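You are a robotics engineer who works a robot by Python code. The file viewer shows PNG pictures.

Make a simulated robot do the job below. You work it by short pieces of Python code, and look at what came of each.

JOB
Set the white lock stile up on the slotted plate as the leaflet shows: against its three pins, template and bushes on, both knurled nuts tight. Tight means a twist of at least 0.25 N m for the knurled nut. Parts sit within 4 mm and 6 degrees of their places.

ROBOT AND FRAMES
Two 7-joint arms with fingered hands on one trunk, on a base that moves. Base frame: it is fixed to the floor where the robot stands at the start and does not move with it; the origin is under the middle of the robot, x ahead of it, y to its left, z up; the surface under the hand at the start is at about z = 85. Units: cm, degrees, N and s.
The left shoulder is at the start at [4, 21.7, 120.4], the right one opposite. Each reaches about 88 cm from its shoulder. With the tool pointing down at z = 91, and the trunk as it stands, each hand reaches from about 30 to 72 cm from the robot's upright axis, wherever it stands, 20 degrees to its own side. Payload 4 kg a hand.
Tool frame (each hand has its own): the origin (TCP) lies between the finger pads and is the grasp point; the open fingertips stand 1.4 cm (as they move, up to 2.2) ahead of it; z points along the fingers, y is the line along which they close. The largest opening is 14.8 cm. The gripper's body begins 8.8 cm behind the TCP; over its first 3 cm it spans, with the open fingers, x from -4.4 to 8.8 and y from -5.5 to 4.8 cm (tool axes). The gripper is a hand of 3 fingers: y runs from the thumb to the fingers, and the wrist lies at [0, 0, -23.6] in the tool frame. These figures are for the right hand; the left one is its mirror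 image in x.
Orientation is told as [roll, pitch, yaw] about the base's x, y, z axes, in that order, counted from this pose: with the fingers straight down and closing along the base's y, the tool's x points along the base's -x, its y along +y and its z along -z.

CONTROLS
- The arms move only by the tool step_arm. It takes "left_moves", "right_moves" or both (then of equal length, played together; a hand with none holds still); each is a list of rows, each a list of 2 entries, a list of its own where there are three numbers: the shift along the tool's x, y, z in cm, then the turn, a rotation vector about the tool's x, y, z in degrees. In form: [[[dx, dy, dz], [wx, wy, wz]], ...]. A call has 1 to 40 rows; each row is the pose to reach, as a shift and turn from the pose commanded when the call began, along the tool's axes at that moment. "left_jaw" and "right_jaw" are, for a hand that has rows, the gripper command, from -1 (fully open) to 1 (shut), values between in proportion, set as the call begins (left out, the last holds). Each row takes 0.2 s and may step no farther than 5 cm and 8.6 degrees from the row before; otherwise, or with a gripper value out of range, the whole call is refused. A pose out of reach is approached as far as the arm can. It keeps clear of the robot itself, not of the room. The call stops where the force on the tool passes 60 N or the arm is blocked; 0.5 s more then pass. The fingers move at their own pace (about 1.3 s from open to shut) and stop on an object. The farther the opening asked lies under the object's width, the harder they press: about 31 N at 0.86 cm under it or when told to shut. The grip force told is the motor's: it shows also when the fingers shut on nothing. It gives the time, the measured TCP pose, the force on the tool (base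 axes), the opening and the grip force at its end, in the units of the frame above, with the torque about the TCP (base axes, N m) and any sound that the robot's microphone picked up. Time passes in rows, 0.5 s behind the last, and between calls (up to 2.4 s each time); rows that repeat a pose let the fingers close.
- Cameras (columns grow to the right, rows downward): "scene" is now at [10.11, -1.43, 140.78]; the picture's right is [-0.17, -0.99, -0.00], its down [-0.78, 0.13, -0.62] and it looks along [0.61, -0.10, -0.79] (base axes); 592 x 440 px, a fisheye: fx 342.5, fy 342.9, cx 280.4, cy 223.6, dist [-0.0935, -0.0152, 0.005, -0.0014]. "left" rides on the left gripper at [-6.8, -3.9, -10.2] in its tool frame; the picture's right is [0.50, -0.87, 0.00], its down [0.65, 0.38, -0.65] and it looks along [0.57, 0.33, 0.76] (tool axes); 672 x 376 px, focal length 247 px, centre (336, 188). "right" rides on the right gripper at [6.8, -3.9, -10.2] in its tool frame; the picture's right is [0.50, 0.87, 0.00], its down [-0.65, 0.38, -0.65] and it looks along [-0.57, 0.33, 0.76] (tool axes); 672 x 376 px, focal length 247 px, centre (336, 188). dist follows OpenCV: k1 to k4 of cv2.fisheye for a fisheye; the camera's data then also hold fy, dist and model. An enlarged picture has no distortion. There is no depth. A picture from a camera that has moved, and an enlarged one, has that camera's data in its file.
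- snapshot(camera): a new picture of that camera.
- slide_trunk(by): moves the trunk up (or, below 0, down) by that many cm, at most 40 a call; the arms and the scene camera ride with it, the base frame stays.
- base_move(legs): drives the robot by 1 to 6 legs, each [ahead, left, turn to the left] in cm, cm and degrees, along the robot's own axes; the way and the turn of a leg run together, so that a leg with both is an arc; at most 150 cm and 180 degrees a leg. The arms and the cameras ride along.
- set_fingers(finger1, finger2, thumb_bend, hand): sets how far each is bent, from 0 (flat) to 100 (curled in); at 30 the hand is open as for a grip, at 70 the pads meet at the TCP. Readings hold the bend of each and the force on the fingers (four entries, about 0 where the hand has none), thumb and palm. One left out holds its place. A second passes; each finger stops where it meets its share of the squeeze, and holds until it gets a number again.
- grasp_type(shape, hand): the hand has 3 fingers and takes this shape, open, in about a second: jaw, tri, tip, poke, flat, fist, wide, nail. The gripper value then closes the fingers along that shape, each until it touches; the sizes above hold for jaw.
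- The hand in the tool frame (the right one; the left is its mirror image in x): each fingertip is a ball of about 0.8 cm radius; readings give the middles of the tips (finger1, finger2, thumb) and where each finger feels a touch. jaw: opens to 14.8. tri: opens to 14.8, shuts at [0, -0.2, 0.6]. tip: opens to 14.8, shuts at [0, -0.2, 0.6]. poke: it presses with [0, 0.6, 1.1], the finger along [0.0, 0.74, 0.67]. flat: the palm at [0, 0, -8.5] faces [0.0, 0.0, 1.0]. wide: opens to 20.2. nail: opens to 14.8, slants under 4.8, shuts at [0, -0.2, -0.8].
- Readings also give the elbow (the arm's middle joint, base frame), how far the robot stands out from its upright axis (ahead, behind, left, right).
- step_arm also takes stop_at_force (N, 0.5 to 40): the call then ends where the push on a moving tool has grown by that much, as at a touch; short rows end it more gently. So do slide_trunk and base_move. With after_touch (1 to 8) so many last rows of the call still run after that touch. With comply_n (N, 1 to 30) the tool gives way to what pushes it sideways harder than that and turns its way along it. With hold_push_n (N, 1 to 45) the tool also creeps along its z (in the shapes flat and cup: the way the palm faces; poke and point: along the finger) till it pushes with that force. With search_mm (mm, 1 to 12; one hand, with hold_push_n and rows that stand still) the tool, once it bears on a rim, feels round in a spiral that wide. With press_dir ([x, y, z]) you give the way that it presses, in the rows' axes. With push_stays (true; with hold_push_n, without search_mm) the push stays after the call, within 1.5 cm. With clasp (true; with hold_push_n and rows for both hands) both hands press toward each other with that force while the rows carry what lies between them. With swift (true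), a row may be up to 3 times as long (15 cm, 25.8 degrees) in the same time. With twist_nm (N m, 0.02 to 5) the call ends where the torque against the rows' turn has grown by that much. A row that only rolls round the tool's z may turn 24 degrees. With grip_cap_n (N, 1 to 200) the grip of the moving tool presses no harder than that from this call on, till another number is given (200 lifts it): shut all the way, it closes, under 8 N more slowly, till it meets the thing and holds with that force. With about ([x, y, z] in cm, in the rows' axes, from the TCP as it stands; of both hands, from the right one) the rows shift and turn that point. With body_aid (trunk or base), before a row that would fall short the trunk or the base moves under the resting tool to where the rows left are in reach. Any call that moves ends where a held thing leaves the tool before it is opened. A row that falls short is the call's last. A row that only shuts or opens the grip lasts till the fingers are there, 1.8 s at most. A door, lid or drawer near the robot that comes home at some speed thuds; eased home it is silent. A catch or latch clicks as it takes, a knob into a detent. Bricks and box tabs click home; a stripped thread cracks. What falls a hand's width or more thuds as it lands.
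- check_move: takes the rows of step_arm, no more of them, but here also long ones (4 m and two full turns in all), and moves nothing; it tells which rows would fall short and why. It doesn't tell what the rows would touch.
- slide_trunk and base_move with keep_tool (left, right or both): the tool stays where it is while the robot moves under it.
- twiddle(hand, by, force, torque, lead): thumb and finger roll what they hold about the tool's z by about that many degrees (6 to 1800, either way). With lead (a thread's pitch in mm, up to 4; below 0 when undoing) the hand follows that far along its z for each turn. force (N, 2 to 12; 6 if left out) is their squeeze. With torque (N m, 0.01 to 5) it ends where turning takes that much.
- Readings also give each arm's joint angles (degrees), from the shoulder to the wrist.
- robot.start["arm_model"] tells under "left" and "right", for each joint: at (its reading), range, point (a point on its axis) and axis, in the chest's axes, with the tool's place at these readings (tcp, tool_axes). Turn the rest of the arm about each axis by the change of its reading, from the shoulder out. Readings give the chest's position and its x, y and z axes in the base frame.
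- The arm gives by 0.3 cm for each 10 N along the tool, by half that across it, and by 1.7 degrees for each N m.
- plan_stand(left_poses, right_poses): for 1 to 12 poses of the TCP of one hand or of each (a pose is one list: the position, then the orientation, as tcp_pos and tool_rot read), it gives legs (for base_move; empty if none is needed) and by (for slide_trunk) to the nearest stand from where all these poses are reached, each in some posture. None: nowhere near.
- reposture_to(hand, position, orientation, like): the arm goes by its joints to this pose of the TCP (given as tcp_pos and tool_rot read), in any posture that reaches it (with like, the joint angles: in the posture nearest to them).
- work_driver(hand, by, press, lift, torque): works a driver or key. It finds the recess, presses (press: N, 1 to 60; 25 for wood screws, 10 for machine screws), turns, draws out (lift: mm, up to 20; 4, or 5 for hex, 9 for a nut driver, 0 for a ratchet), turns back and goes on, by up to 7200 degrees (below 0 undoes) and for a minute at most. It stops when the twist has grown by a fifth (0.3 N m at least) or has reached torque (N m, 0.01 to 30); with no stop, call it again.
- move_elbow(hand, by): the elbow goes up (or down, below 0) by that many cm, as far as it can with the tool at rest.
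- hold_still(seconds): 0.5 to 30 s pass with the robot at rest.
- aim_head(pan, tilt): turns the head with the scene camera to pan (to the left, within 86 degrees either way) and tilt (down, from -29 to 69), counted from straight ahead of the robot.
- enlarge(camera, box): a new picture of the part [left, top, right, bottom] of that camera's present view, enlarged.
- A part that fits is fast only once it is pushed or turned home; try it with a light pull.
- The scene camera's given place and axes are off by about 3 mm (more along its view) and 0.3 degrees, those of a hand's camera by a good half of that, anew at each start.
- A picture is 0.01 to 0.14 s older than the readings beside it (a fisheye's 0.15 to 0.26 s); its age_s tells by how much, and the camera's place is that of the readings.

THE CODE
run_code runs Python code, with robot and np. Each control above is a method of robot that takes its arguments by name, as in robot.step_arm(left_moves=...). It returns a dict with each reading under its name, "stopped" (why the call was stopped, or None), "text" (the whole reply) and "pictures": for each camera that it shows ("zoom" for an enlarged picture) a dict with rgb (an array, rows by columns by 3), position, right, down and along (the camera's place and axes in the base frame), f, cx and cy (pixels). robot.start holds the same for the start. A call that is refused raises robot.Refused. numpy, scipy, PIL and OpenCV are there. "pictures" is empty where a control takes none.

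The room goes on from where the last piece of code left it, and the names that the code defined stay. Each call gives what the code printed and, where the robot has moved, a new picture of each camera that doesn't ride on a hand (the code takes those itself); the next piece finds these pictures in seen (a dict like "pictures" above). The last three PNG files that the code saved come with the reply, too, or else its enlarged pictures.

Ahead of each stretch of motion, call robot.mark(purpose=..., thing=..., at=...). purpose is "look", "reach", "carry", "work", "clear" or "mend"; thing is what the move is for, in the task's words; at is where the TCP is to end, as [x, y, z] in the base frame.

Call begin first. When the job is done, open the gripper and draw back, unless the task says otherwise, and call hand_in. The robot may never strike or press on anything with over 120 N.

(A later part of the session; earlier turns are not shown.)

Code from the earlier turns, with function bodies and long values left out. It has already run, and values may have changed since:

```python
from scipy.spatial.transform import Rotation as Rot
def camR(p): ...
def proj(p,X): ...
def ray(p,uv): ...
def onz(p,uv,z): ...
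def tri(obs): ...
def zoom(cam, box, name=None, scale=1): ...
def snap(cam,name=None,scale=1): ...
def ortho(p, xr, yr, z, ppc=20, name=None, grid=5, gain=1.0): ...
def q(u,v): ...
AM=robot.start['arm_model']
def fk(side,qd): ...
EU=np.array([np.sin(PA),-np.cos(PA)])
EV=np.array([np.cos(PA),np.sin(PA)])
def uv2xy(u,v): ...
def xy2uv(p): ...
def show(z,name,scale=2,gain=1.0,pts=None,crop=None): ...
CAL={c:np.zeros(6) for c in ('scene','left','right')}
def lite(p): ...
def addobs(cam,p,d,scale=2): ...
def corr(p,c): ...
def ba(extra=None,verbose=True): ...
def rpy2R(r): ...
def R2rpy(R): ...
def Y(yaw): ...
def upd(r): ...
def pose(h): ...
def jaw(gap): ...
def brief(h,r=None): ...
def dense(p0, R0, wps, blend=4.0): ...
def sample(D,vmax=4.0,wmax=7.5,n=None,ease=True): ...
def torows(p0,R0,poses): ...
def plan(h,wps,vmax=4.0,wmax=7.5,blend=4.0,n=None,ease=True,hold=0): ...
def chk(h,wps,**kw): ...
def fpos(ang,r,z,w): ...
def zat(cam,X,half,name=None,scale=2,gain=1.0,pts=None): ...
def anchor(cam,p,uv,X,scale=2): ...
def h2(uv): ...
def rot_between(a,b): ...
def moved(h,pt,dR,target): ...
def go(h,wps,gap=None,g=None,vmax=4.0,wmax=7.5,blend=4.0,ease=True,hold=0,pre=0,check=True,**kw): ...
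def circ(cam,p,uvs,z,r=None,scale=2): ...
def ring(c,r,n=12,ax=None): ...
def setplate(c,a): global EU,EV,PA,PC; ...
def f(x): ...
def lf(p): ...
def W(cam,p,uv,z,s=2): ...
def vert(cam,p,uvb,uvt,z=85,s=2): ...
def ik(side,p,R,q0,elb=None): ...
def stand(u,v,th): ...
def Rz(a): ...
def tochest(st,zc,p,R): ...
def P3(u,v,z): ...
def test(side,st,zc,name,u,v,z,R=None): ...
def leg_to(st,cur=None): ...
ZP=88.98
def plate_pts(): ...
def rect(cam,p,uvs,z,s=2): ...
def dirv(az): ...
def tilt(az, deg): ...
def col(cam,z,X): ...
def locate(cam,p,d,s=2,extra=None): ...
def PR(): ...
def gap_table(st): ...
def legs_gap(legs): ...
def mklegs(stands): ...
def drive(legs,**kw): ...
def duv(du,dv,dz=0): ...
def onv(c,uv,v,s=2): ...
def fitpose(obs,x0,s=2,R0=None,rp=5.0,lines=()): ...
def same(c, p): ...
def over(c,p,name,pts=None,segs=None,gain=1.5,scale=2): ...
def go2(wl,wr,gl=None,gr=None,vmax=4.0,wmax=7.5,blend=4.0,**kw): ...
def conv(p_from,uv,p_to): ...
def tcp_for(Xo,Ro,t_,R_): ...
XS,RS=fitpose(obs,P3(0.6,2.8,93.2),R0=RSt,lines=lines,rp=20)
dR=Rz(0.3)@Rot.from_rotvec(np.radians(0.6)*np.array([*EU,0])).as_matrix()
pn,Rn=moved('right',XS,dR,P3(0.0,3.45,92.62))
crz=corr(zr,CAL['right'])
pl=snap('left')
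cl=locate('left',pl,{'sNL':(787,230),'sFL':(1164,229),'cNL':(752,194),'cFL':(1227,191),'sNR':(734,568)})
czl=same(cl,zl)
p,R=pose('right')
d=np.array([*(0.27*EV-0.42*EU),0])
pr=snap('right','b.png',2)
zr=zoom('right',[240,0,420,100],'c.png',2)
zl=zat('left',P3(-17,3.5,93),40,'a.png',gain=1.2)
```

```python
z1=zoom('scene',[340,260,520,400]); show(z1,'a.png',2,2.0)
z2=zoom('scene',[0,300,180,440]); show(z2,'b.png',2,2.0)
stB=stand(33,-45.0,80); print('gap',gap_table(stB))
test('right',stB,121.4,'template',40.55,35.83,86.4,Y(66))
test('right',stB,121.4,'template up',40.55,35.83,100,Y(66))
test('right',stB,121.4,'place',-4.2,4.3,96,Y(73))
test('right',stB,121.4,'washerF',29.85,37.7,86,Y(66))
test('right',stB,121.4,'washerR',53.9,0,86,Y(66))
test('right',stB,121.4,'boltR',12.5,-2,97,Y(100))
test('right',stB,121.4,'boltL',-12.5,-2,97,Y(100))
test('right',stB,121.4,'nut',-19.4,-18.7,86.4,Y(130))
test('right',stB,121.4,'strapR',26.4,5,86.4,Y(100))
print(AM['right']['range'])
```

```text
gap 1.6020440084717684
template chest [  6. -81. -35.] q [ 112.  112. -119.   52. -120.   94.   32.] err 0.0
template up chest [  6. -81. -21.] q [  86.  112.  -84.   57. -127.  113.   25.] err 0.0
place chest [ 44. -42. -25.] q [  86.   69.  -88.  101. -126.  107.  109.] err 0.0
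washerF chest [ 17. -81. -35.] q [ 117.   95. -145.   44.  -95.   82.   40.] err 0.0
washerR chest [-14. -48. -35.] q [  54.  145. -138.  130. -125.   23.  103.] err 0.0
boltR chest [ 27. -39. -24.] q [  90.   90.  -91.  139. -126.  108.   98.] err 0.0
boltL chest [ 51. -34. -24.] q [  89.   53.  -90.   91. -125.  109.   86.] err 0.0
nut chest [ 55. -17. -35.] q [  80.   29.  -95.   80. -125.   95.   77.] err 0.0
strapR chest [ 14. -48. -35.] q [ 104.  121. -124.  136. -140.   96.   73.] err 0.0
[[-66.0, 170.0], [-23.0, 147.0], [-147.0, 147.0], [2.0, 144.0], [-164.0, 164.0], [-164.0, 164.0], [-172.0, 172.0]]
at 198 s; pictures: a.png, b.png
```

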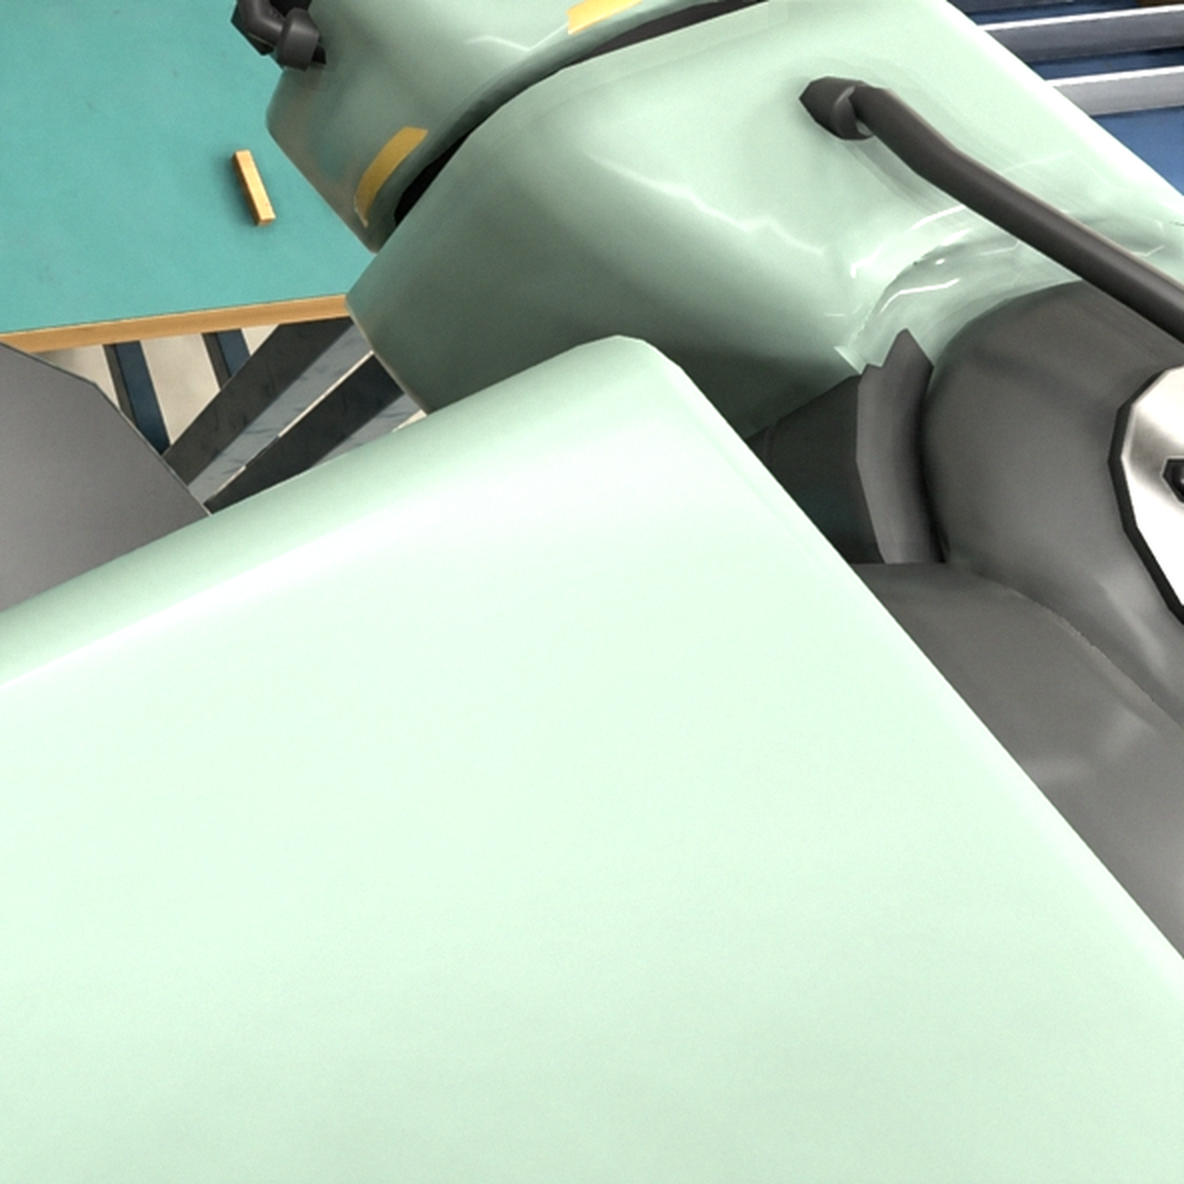

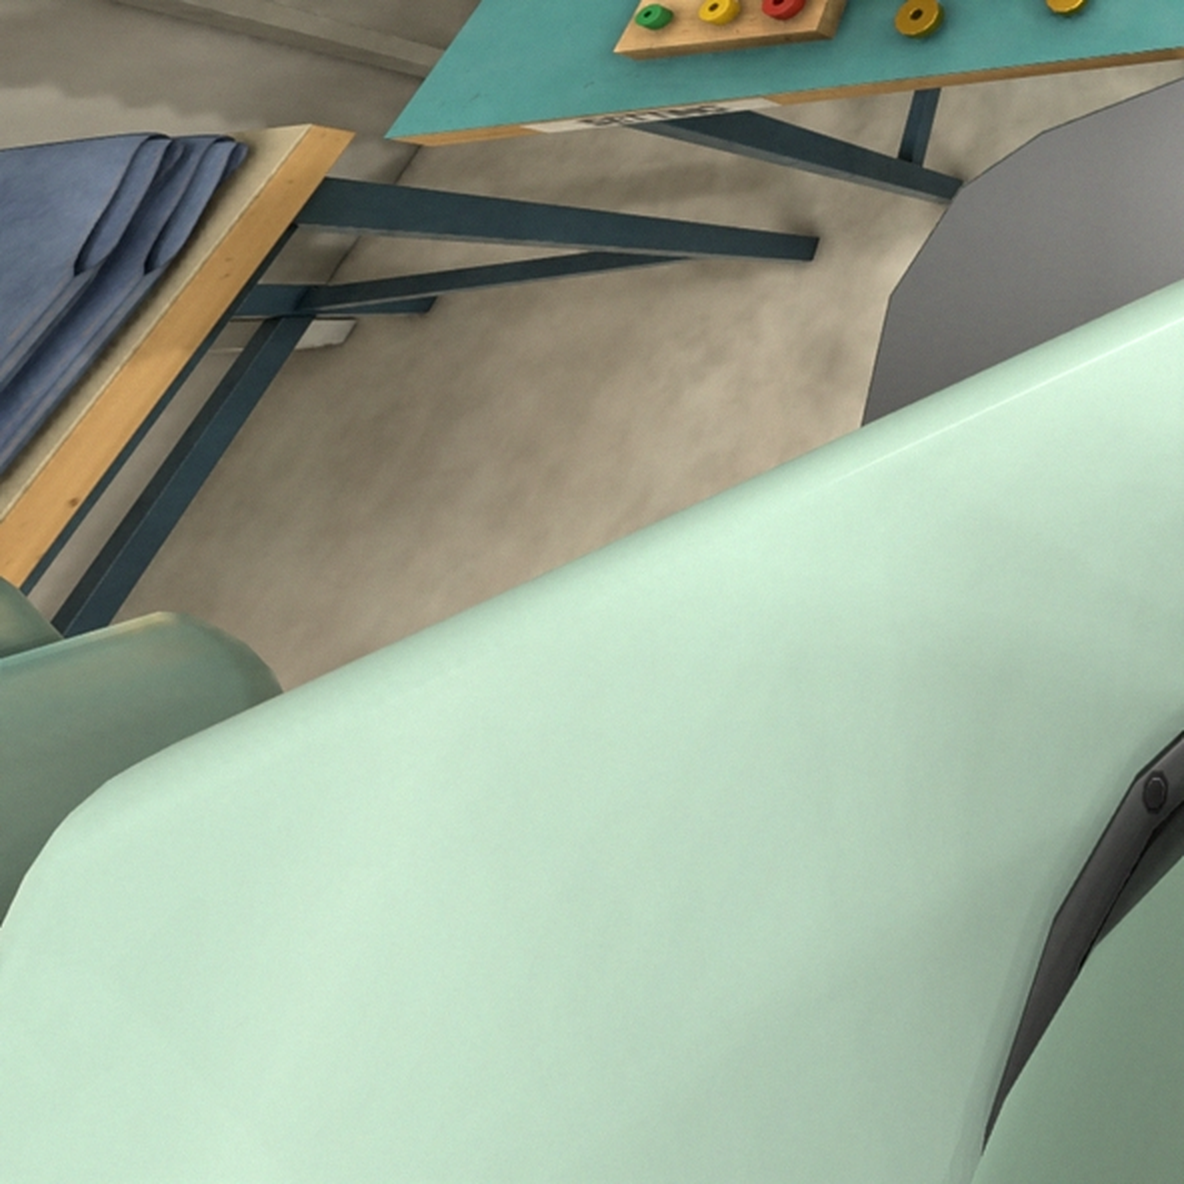

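```python
p,R=pose('right')
pw=P3(7,3,104.5)
robot.mark(purpose="clear", thing="white lock stile", at=pw.round(1).tolist())
r=go('right',[(p+[0,0,7],R),(pw,Y(90))],gap=7.6,pre=2,vmax=3.0,blend=2.0)
zs=zat('scene',P3(0,3,93),95,'a.png',gain=1.2)
zl=zat('left',P3(-17,3.5,93),40,'c.png',gain=1.2)
pr=snap('right','b.png',2)
```

```text
right t 201.8 pos [58.66, -23.0, 104.22] rot [-0.2, 0.1, 90.1] F [0.1, 1.2, -0.1] T [-0.01, 0.03, -0.02] gap 7.65 grip 0.0 stopped None
   tips [[3.93, 2.35, 0.58], [-4.04, 2.36, 0.54], [0.0, -4.71, 0.65]] ff [0.0, 0.0, 0.1, 0.0, 0.0, 0.1] q [98.3, 14.8, -92.3, 72.6, -119.5, 112.5, 49.1]
   > right joints allow a turn about the tool's z of: [140.0, -220.0]
   > stops so far: 1
at 202 s; pictures: scene, a.png, c.png, b.png
```

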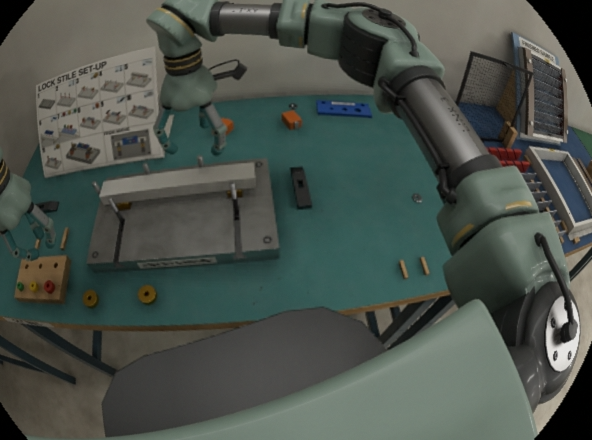

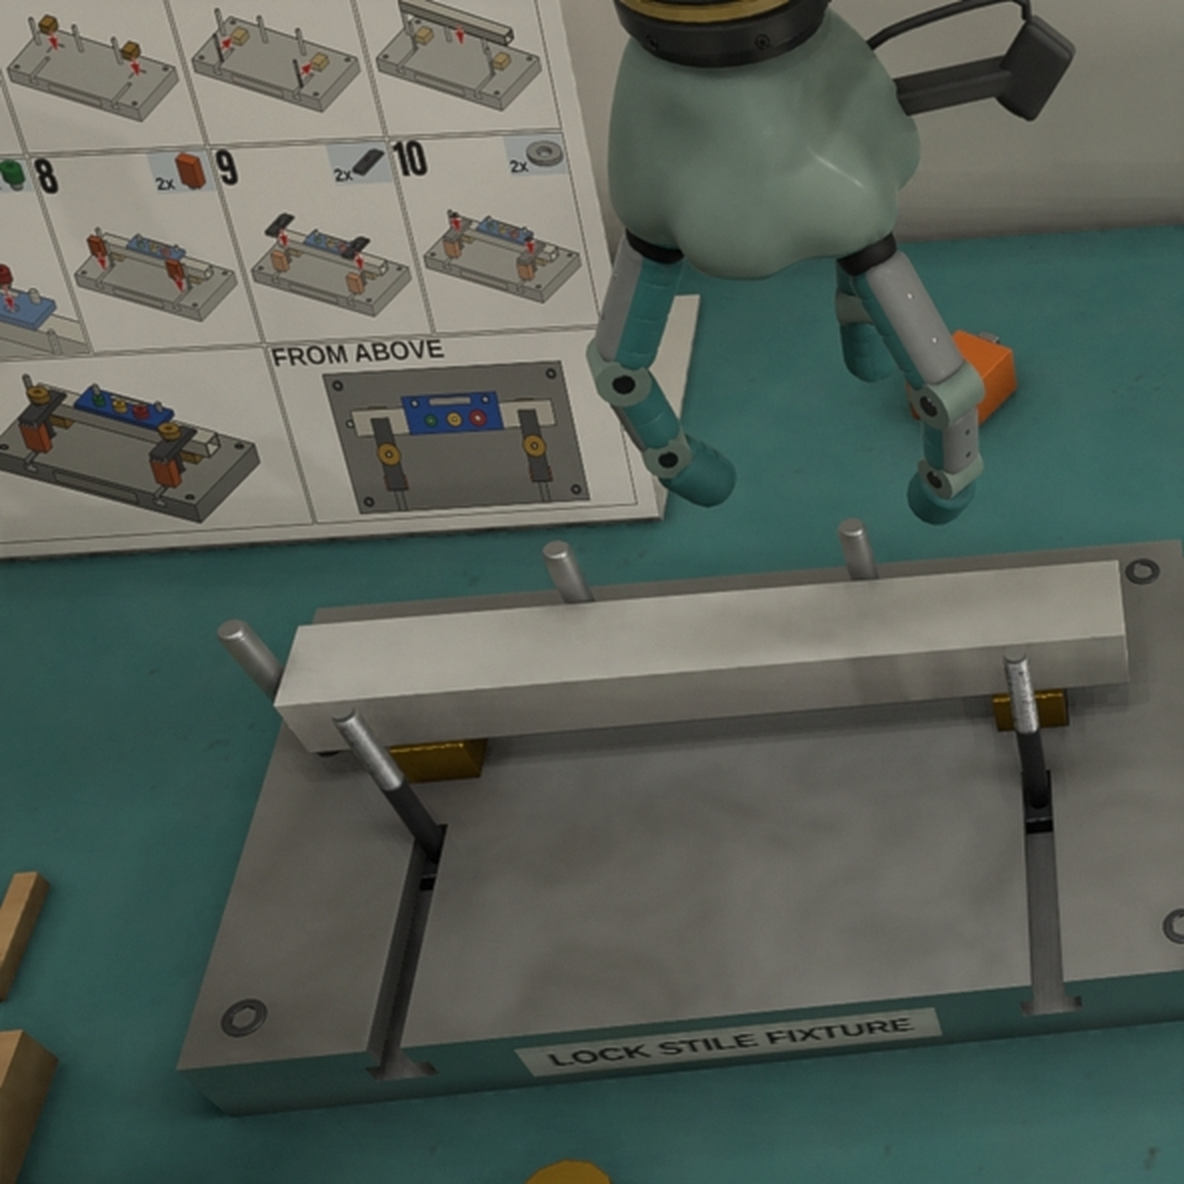

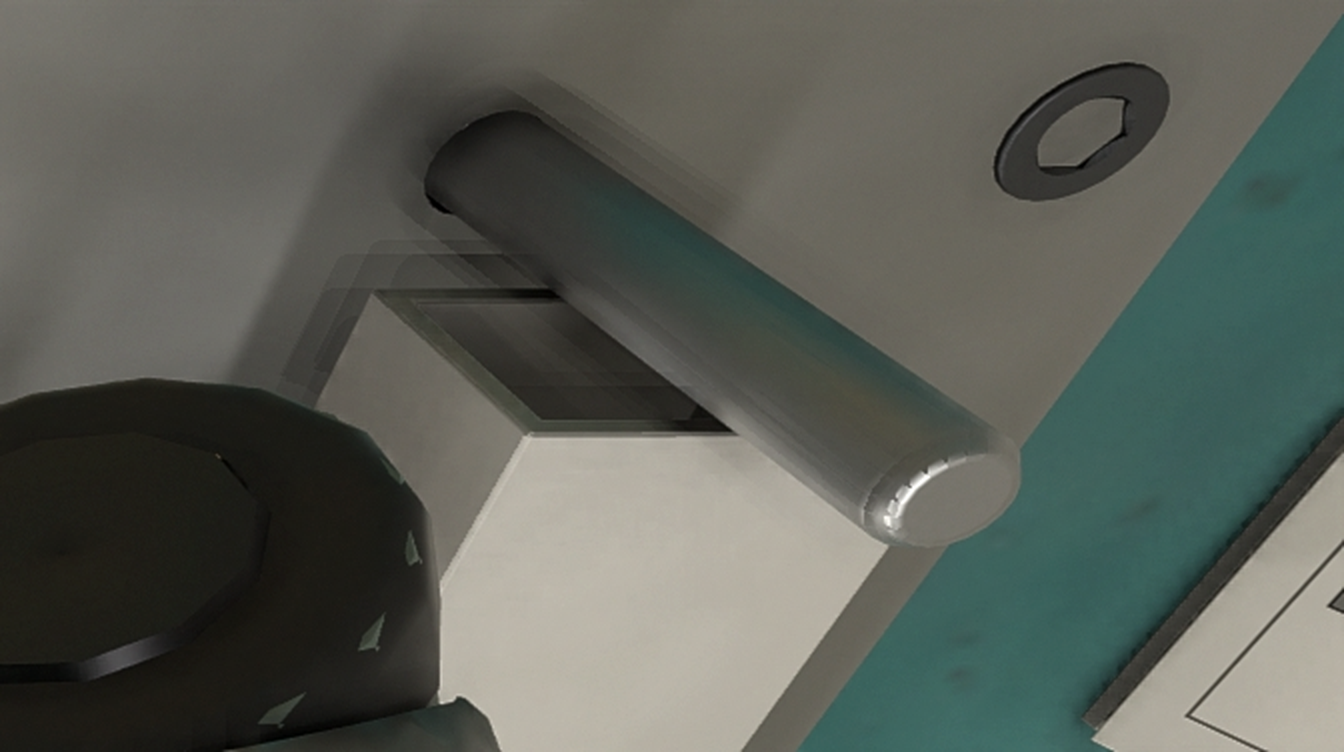

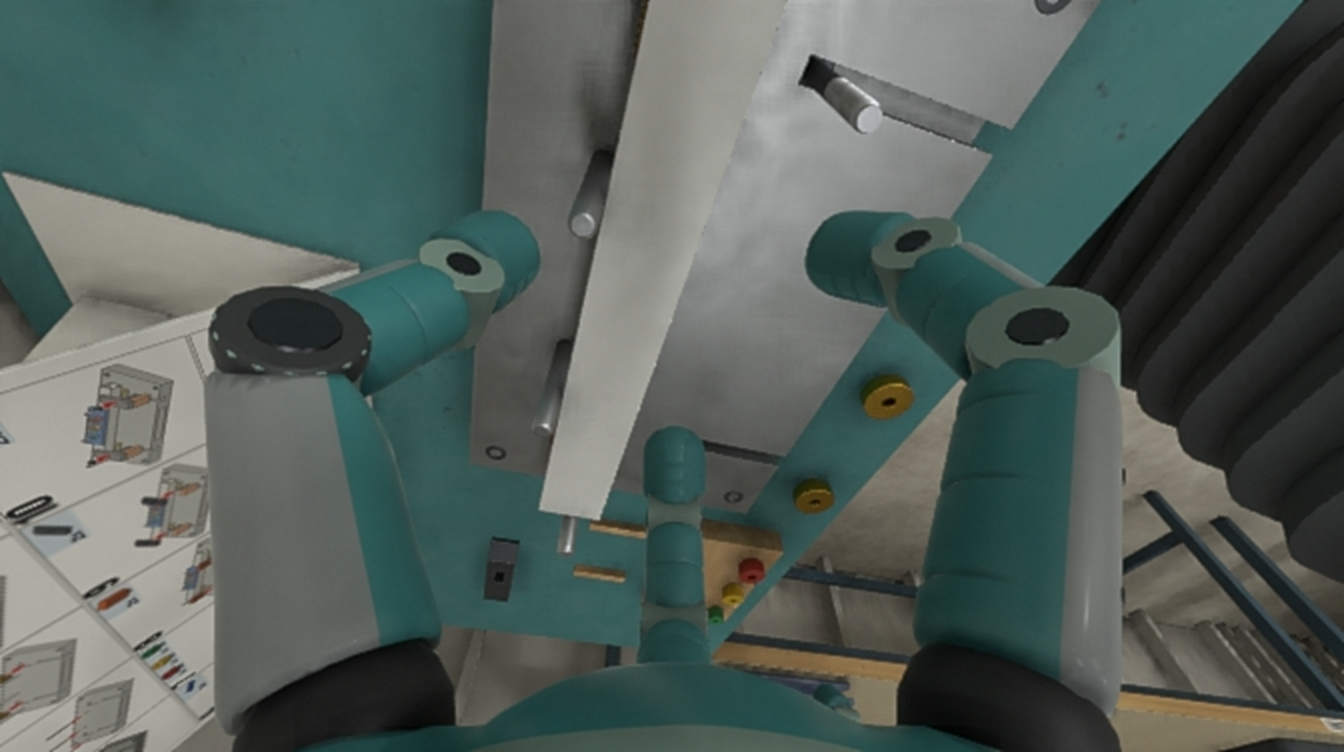

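```python
czs=locate('scene',zs,{'sNL':(244,1017),'cNL':(177,1069),'cFL':(317,609),'sFR':(1142,571),'slL_R':(447,825),'slR_R':(1050,771)})
for uv in [(298,627),(275,704),(1117,560),(1126,635)]: print('stile',xy2uv(onz(czs,h2(uv),94.0)))
for uv in [(555,549),(851,526),(231,629)]: print('pin',xy2uv(onz(czs,h2(uv),96.5)))
print('right cam pins',W('right',pr,(583,224),96.5),W('right',pr,(541,429),96.5),'bolt',W('right',pr,(868,119),96.72))
zT=zat('scene',P3(44.7,35.3,86),34,'a.png',gain=1.3)
zO=zat('scene',P3(28.5,33,86),22,'b.png',gain=1.3)
zR=zat('scene',P3(26.4,5,86),26,'c.png',gain=1.8)
```

```text
locate scene [ 0.1  -0.04 -0.07 -0.03 -0.04  0.04] res 0.066
stile [-17.149   5.678]
stile [-17.107   1.437]
stile [16.82   5.722]
stile [16.873  1.29 ]
pin [-5.997  6.384]
pin [5.984 6.371]
pin [-18.006   3.262]
right cam pins [ 6.1   6.35 96.5 ] [-5.76  6.48 96.5 ] bolt [12.46 -1.97 96.72]
at 202 s; pictures: a.png, b.png, c.png
```

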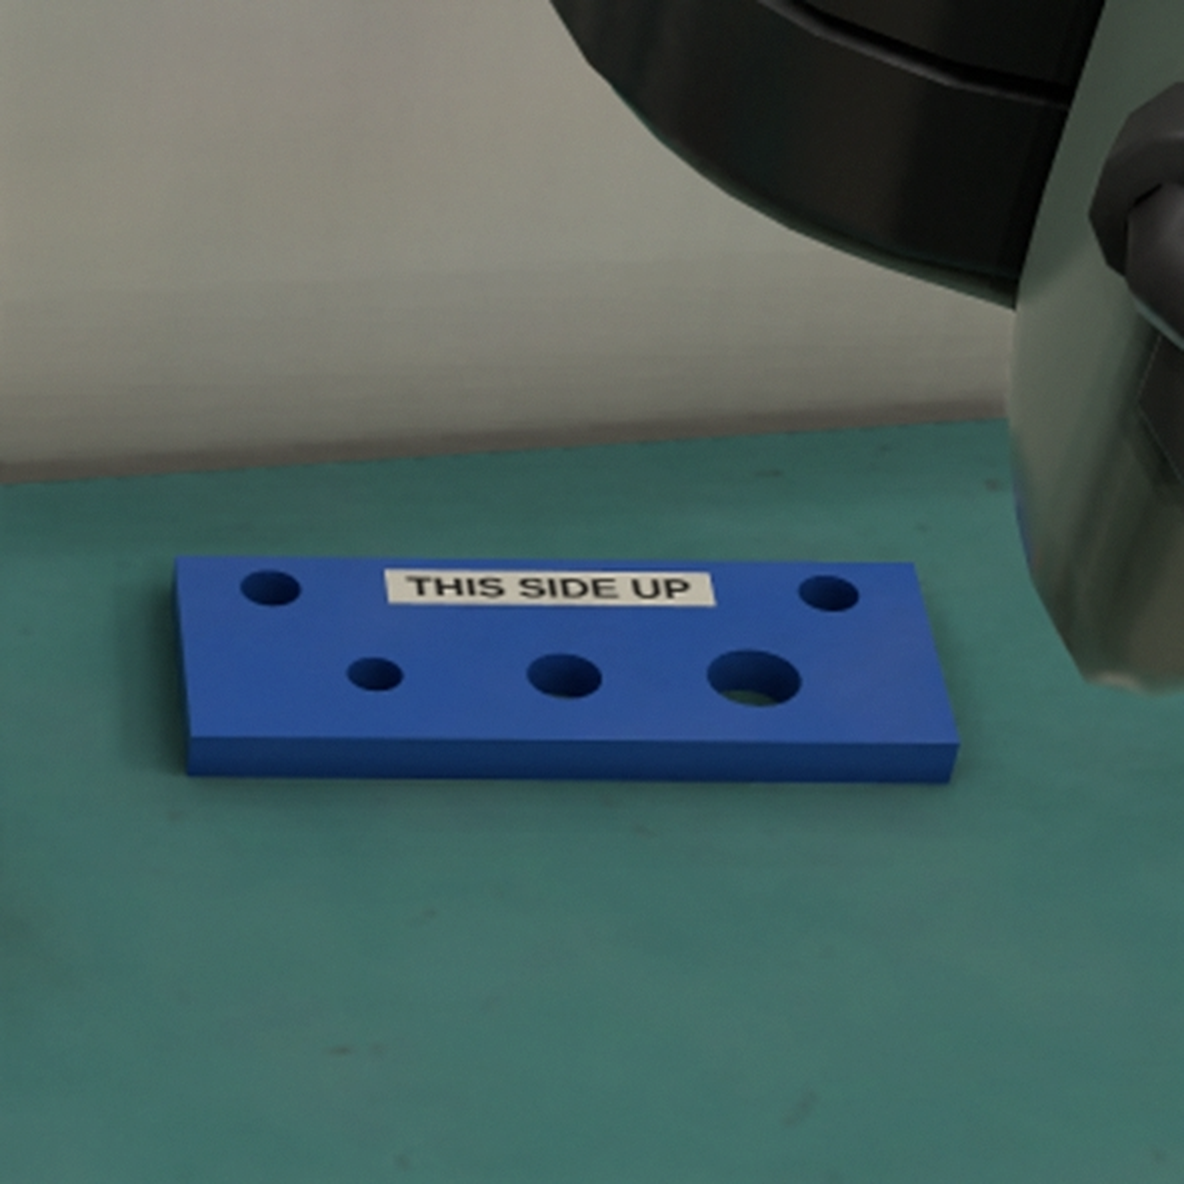

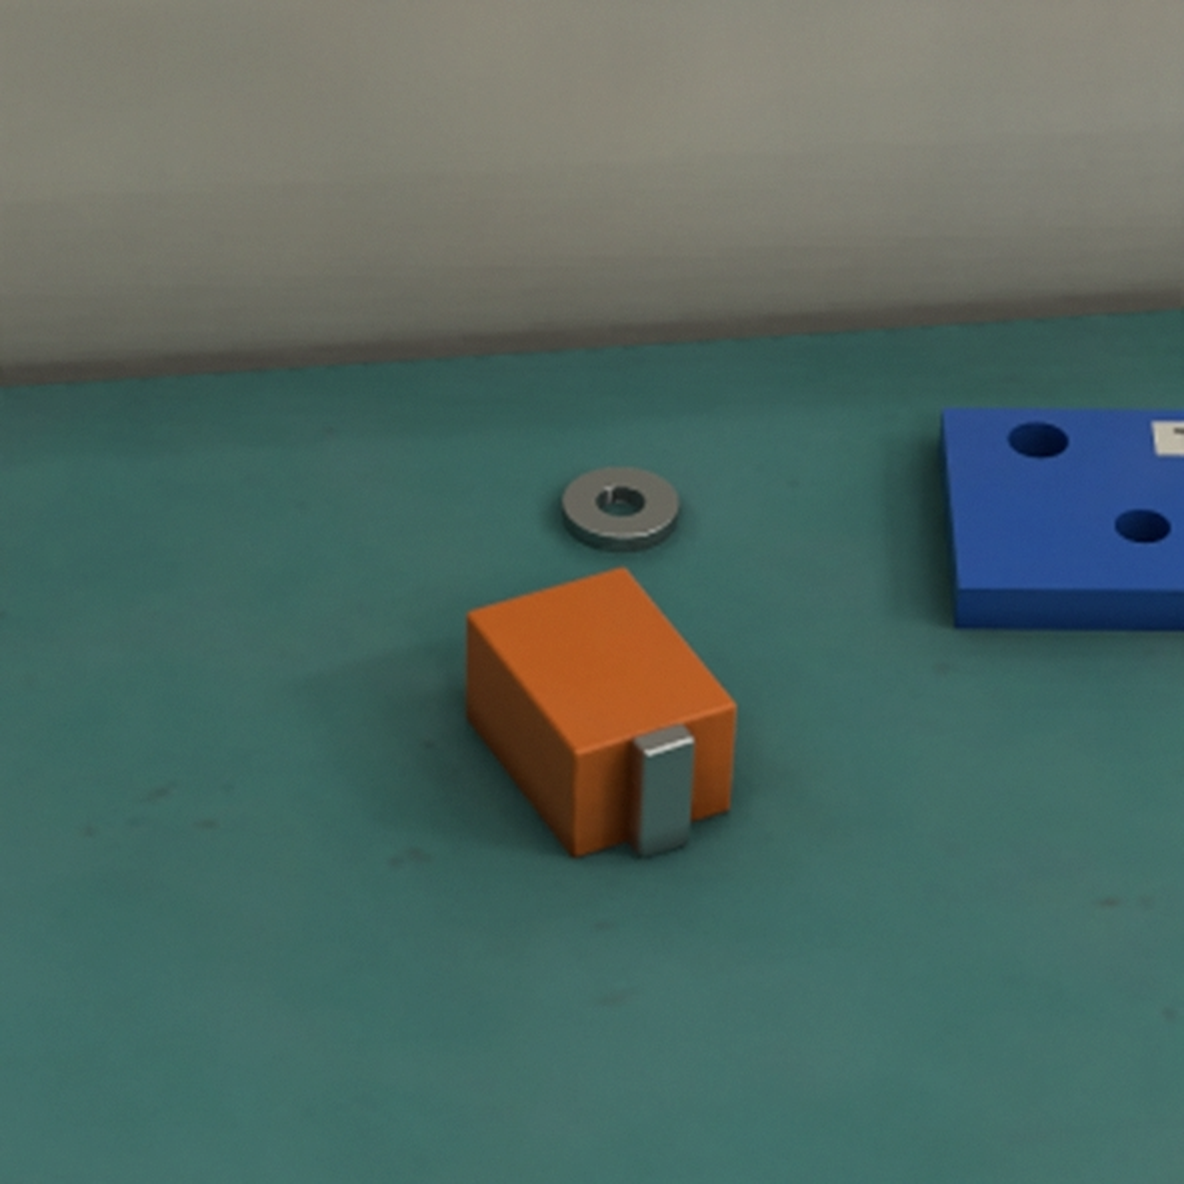

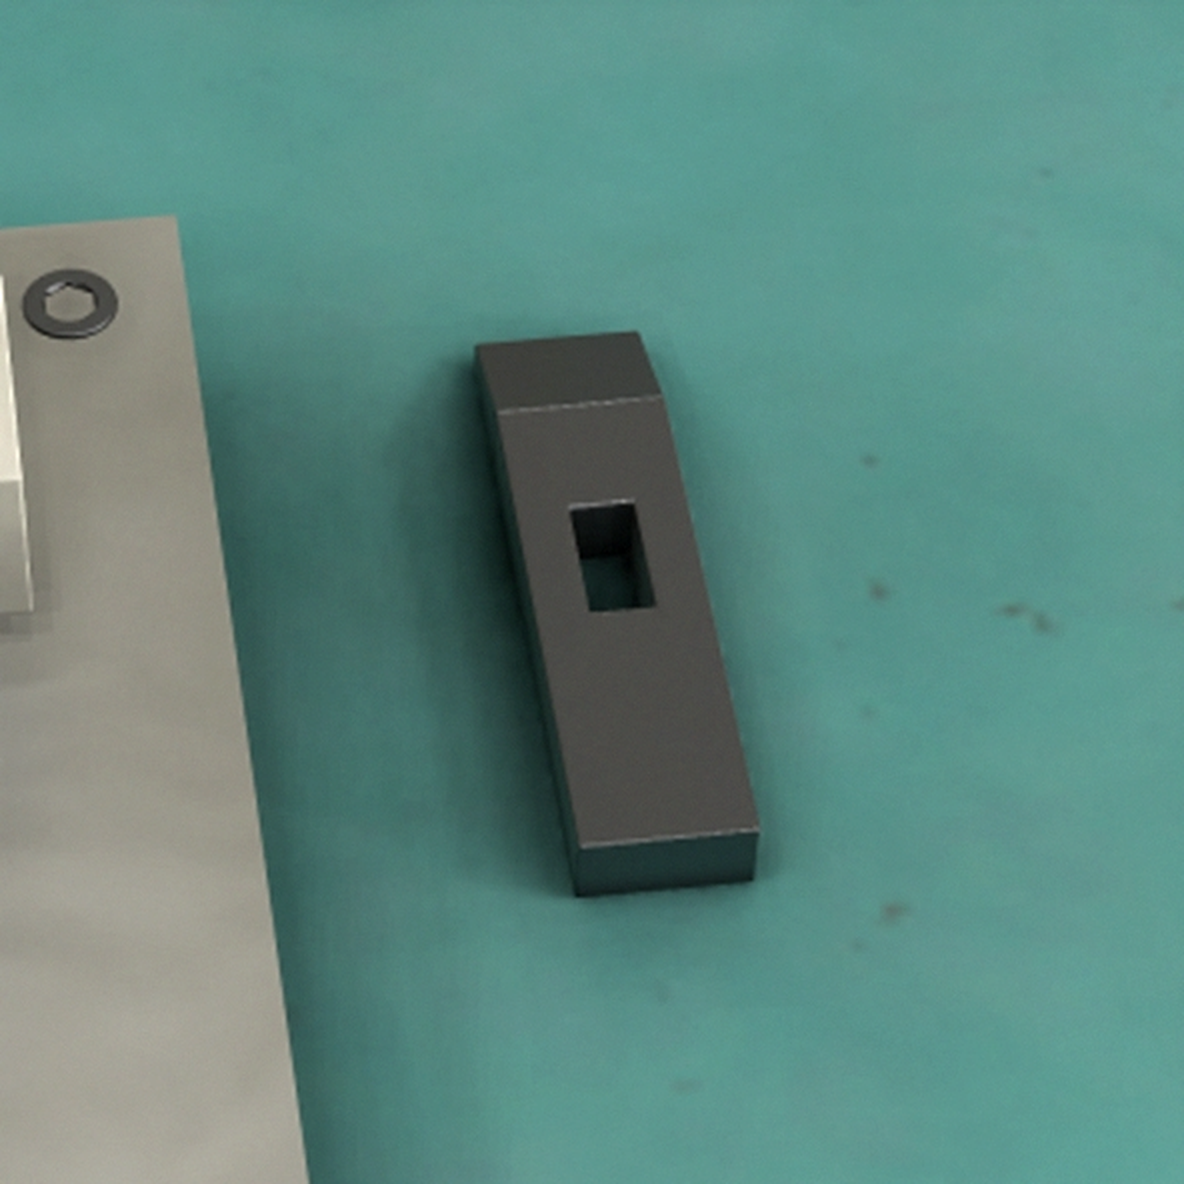

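```python
cT=same(czs,zT); cO=same(czs,zO); cR=same(czs,zR)
cT=corr(zT,CAL['scene']); cO=corr(zO,CAL['scene']); cR=corr(zR,CAL['scene'])
def ht(c,bot,top,z0=85.0):
    B=onz(c,h2(bot),z0); o,d=ray(c,h2(top)); t=((B-o)[:2]@d[:2])/(d[:2]@d[:2]); return (o+t*d)[2]
print('templ h',ht(cT,(187,775),(191,738)),ht(cT,(950,782),(959,744)))
T={n:xy2uv(onz(cT,h2(uv),86.0)) for n,uv in dict(FL=(175,556),FR=(914,562),NL=(191,738),NR=(959,744),p2=(270,588),p3=(829,594),g=(375,674),y=(564,676),r=(754,678),
   p2l=(240,588),p2r=(301,588),gl=(347,674),gr=(403,674),yl=(527,676),yr=(602,676),rl=(707,678),rr=(802,678)).items()}
TC=(T['FL']+T['FR']+T['NL']+T['NR'])/4; ta=(T['FR']-T['FL']+T['NR']-T['NL']); ta/=np.linalg.norm(ta); tb=np.array([-ta[1],ta[0]])
print(TC,np.degrees(np.arctan2(ta[1],ta[0])))
for n in T: print(n,np.round([(T[n]-TC)@ta,(T[n]-TC)@tb],2))
print('wall',xy2uv(onz(cT,h2((0,484)),85)),xy2uv(onz(cT,h2((1005,417)),85)))
print('orange h',ht(cO,(574,857),(577,753)),ht(cO,(730,811),(736,706)))
for uv in [(468,614),(626,567),(736,706),(577,753),(635,737),(683,723),(646,749),(694,735)]: print('o',xy2uv(onz(cO,h2(uv),87.6)))
print('washer',[xy2uv(onz(cO,h2(uv),85.35)) for uv in [(562,503),(680,503),(621,501),(596,501),(646,501)]], ht(cO,(621,550),(621,537)))
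print('strap h',ht(cR,(575,897),(580,847)),ht(cR,(754,880),(759,829)))
for uv in [(580,847),(759,829),(498,413),(664,396),(569,508),(634,502),(590,611),(656,605)]: print('s',xy2uv(onz(cR,h2(uv),86.2)))
for z in (85.5,85.7,85.9): print(z,[xy2uv(onz(cR,h2(uv),z)) for uv in [(475,346),(639,331)]])
```

```text
templ h 85.90275080032163 85.92122132563551
[44.573 35.178] -7.184175252291562
FL [-7.99  3.24]
FR [8.05 3.23]
NL [-8.03 -3.24]
NR [ 7.97 -3.23]
p2 [-6.01  2.09]
p3 [6.03 2.03]
g [-4.   -0.97]
y [-0.01 -0.98]
r [ 4. -1.]
p2l [-6.66  2.08]
p2r [-5.34  2.1 ]
gl [-4.6  -0.97]
gr [-3.41 -0.96]
yl [-0.79 -0.99]
yr [ 0.79 -0.97]
rl [ 3.01 -1.01]
rr [ 5.02 -0.99]
wall [34.022 44.038] [57.269 44.101]
orange h 87.50408165515842 87.52547254474125
o [25.653 31.09 ]
o [29.036 32.277]
o [30.557 27.558]
o [27.238 26.456]
o [28.436 26.82 ]
o [29.437 27.147]
o [28.597 26.426]
o [29.596 26.751]
washer [array([28.525, 37.842]), array([31.045, 37.558]), array([29.795, 37.771]), array([29.261, 37.831]), array([30.329, 37.711])] 85.31851484621477
strap h 86.31427340642523 86.33072234824976
s [25.288 -0.424]
s [28.242 -0.386]
s [25.303  9.385]
s [28.262  9.462]
s [26.208  7.002]
s [27.343  7.014]
s [26.214  4.618]
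s [27.345  4.624]
85.5 [array([25.237, 11.757]), array([28.225, 11.796])]
85.7 [array([25.204, 11.558]), array([28.182, 11.597])]
85.9 [array([25.172, 11.359]), array([28.139, 11.398])]
at 202 s; pictures: none, as the robot has not moved
```

```python
TC=np.array([44.57,35.18]); Tang=-7.18
ta=np.array([np.cos(np.radians(Tang)),np.sin(np.radians(Tang))])
pgT=P3(*(TC-4.18*ta),86.45)
robot.mark(purpose="reach", thing="blue template", at=pgT.round(1).tolist())
legs=mklegs([stand(33,-55.0,80),stand(33,-45.3,80)])
r=drive(legs,keep_tool='right')
print(r['text'][-600:])
```

```text
[[-13.26, -11.73, 64.61], [1.68, -9.55, 0.0]] ([(np.float64(5.5), np.float64(11.6)), (np.float64(1.9), np.float64(1.9))], array([ 33.004, -45.306]), np.float64(80.00145299245875))
right t 213.7 pos [58.6, -23.2, 104.21] rot [0.0, -0.1, 90.0] F [0.3, 0.0, -0.8] T [0.03, 0.01, 0.0] gap 7.65 grip 0.1 stopped None
   tips [[3.93, 2.35, 0.58], [-4.04, 2.36, 0.54], [0.0, -4.71, 0.65]] ff [0.0, 0.0, 0.0, 0.1, 0.1, 0.0] q [100.8, 84.3, -88.1, 123.3, -125.6, 123.9, 89.4]
   > stops so far: 1
[17.84, -59.07, 93.0] [ 32.612 -44.945] th 79.7 gap 1.4 R [7.088 2.977] L [-18.04  -62.939]
p_force: 0.1
right_shape: jaw
right_bend: [50.0, 49.0, 49.0]
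right_finger forces: [0.0, 0.0, 0.0, 0.1, 0.1, 0.0]
right_fingertips: [[3.93, 2.35, 0.58], [-4.04, 2.36, 0.54], [0.0, -4.71, 0.65]]
right_joint angles: [100.8, 84.3, -88.1, 123.3, -125.6, 123.9, 89.4]
right_elbow: [74.68, -45.63, 122.81]
trunk travel left (down, up): [-38.5, 12.1]
robot x, y, heading: [17.84, -59.07, 93.0]
stands out: [53.2, 27.6, 55.4, 64.5]
chest position: [17.8, -58.77, 121.33]
chest axes: [[-0.0515, 0.9987, -0.0034], [-0.9987, -0.0515, 0.0001], [-0.0001, 0.0034, 1.0]]
head pan, tilt: [-22.0, 53.9]
stops so far: 1
at 214 s; pictures: scene
```

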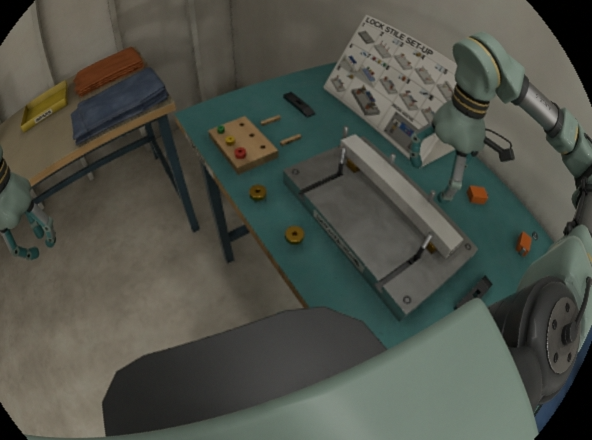

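```python
RT=Y(66.13)
r=go('right',[(P3(30,26,100),Y(74)),(pgT+[0,0,4.0],RT)],gap=9.8,vmax=4.0,blend=8)
pr=snap('right'); 
tb=np.array([-ta[1],ta[0]])
TP={'FL':(-8,3.23),'FR':(8,3.23),'NL':(-8,-3.23),'NR':(8,-3.23),'p2':(-6,2.05),'p3':(6,2.05),'g':(-4,-1),'y':(0,-1),'r':(4,-1)}
show(dict(corr(pr,CAL['right']),rgb=pr['rgb']),'b.png',2,1.2,[P3(*(TC+x*ta+y*tb),86) for x,y in TP.values()])
```

```text
right t 217.8 pos [97.99, -47.95, 90.36] rot [0.1, 0.1, 66.3] F [-0.3, 0.5, 0.2] T [-0.02, 0.0, -0.01] gap 9.59 grip 0.0 stopped None
   tips [[4.91, 2.81, 0.64], [-4.89, 2.79, 0.64], [0.04, -5.73, 0.58]] ff [0.1, 0.1, 0.0, 0.1, 0.0, 0.0] q [105.7, 112.6, -108.6, 57.0, -123.7, 100.3, 31.3]
   > right joints allow a turn about the tool's z of: [150.0, -210.0]
   > stops so far: 1
at 218 s; pictures: scene, b.png
```

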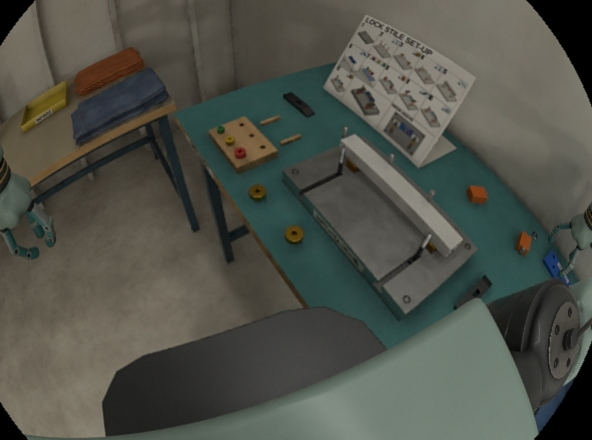

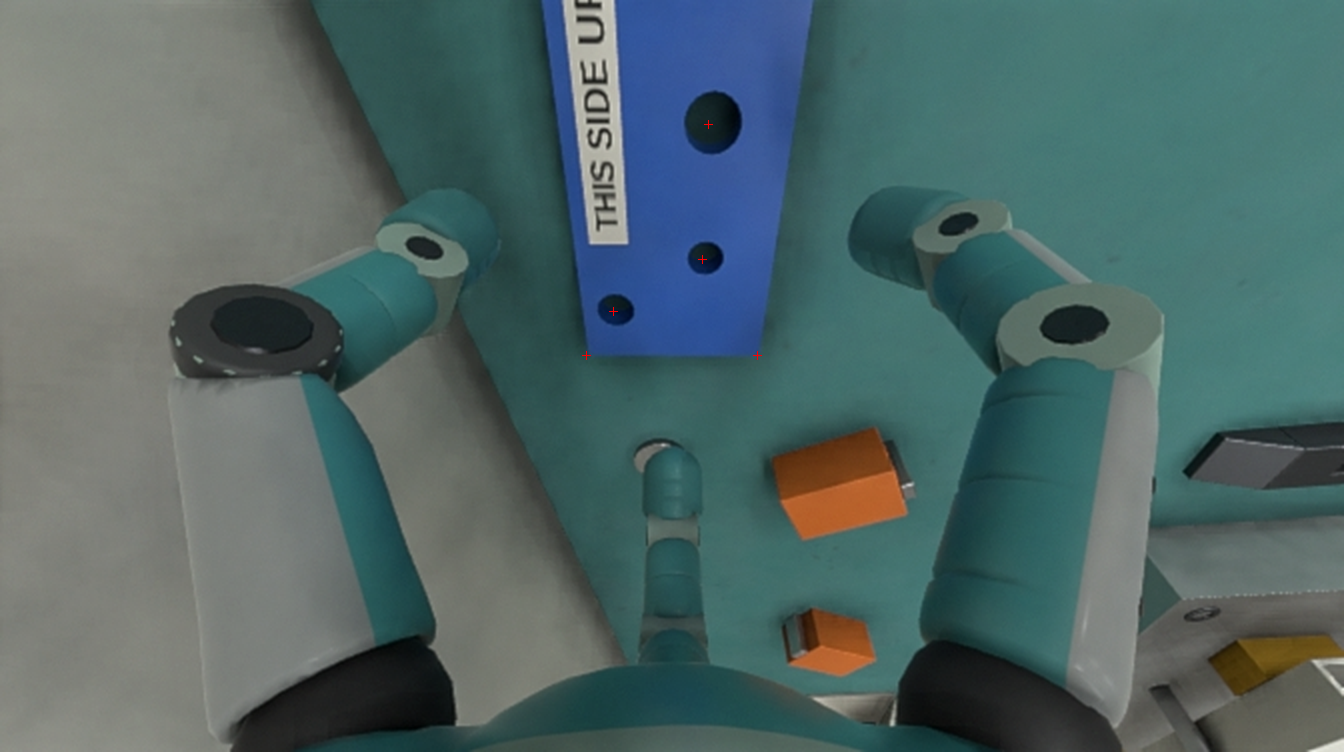

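```python
pgT=P3(*(TC-4.18*ta-0.08*tb),86.4)
r=go('right',[(pgT,RT)],vmax=0.9,stop_at_force=2.5)
r=go('right',[],gap=7.0,pre=3)
pr=snap('right','b.png',2)
```

```text
right t 220.4 pos [98.12, -47.97, 86.54] rot [0.1, 0.0, 66.2] F [-0.1, -0.3, -0.4] T [-0.04, -0.01, -0.01] gap 9.6 grip 0.0 stopped stopped in row 7 (right hand): the force on the tool changed by as much as was asked; the commanded pose now lies on the row's line, as far along as the tool got
   tips [[4.91, 2.81, 0.64], [-4.89, 2.79, 0.64], [0.04, -5.73, 0.58]] ff [0.0, 0.0, 0.1, 0.0, 0.0, 0.0] q [112.1, 112.2, -118.8, 54.0, -119.9, 93.9, 32.6]
   > right joints allow a turn about the tool's z of: [150.0, -210.0]
   > stops so far: 1
   > stopped in row 7 (right hand): the force on the tool changed by as much as was asked; the commanded pose now lies on the row's line, as far along as the tool got
right t 222.0 pos [98.09, -47.96, 86.59] rot [0.1, 0.0, 66.0] F [0.1, 0.5, 0.0] T [0.0, 0.01, -0.06] gap 7.18 grip 7.4 stopped None
   tips [[3.72, 2.19, 0.56], [-3.58, 2.14, 0.57], [-0.06, -4.56, 0.62]] ff [3.2, 0.8, 0.0, 0.1, 2.5, 0.0] q [112.1, 112.2, -118.7, 54.0, -119.9, 93.9, 32.7]
   > right_mean force: [-0.42, 0.4, -0.11]
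   > right_touch: [[3.45, 1.57, 0.66], [-3.04, 1.71, 0.44], [0.3, -3.88, 0.67]]
   > right joints allow a turn about the tool's z of: [150.0, -210.0]
   > stops so far: 1
at 222 s; pictures: scene, b.png
```

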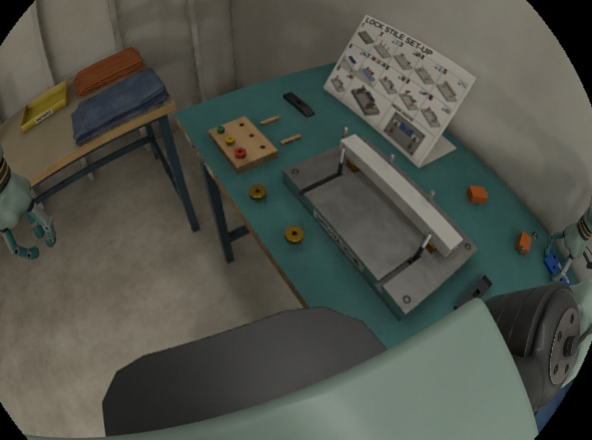

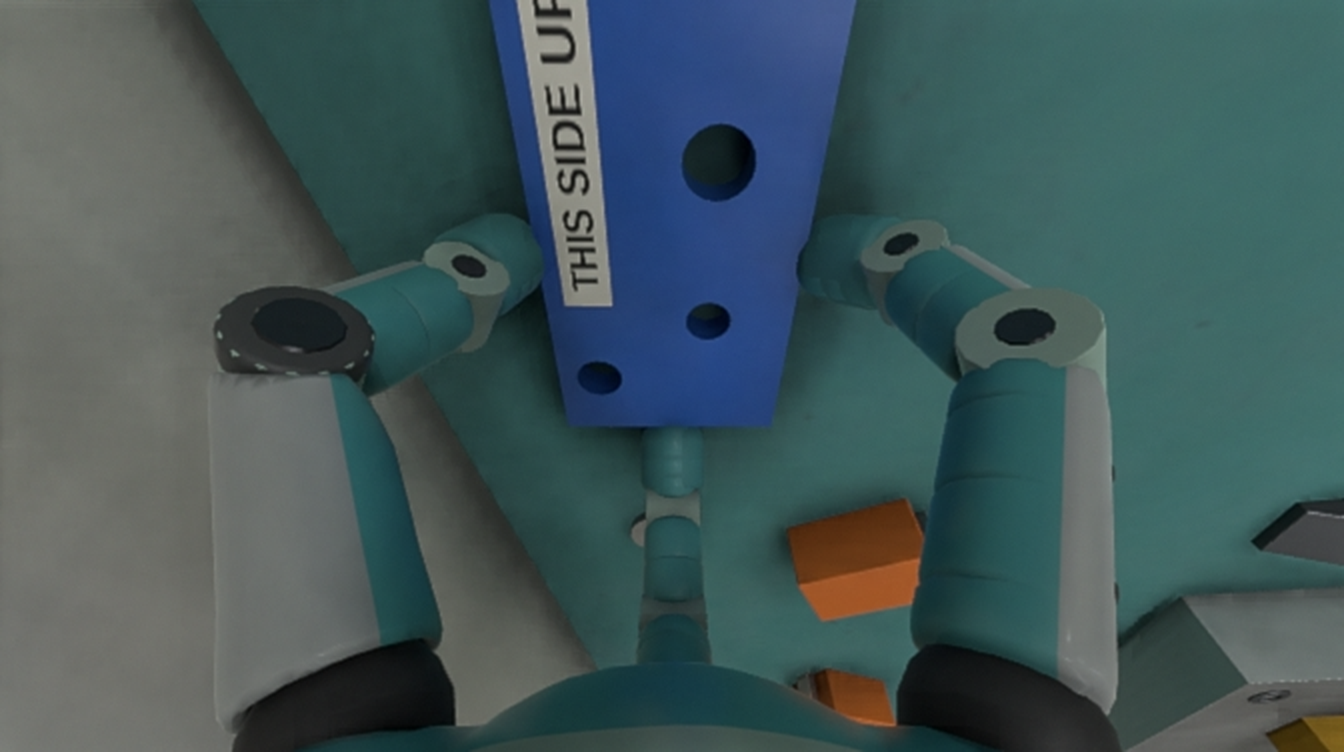

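```python
p,R=pose('right')
r=go('right',[(p+[0,0,-0.13],R)],vmax=0.13,ease=False)
r=go('right',[],gap=6.3,pre=3)
pr=snap('right','b.png',2)
```

```text
right t 223.0 pos [98.07, -47.96, 86.55] rot [0.1, 0.0, 66.2] F [0.8, 0.4, 4.3] T [-0.05, 0.07, 0.01] gap 7.16 grip 5.5 stopped None
   tips [[3.65, 2.05, 0.59], [-3.67, 1.81, 0.56], [-0.06, -4.56, 0.62]] ff [6.4, 1.8, 0.0, 0.0, 3.8, 0.0] q [112.2, 112.2, -119.0, 54.0, -119.8, 93.8, 32.6]
   > right_touch: [[3.51, 1.71, 0.96], [-3.11, 1.82, 0.81], [0.32, -4.0, 0.61]]
   > right joints allow a turn about the tool's z of: [150.0, -210.0]
   > stops so far: 1
right t 224.4 pos [98.06, -47.99, 86.46] rot [0.1, 0.2, 66.1] F [-1.7, -0.9, 2.6] T [-0.09, 0.12, -0.08] gap 6.7 grip 12.9 stopped None
   tips [[3.68, 2.08, 0.46], [-2.87, 1.53, 0.5], [0.02, -4.28, 0.6]] ff [17.6, 4.1, 0.0, 0.1, 13.8, 0.0] q [112.2, 112.0, -119.2, 53.7, -119.8, 93.9, 32.6]
   > right_mean force: [-0.57, -0.45, 2.46]
   > right_touch: [[3.48, 1.77, 0.74], [-2.41, 1.34, 0.54], [0.14, -3.94, 0.66]]
   > right joints allow a turn about the tool's z of: [150.0, -210.0]
   > stops so far: 1
at 224 s; pictures: scene, b.png
```

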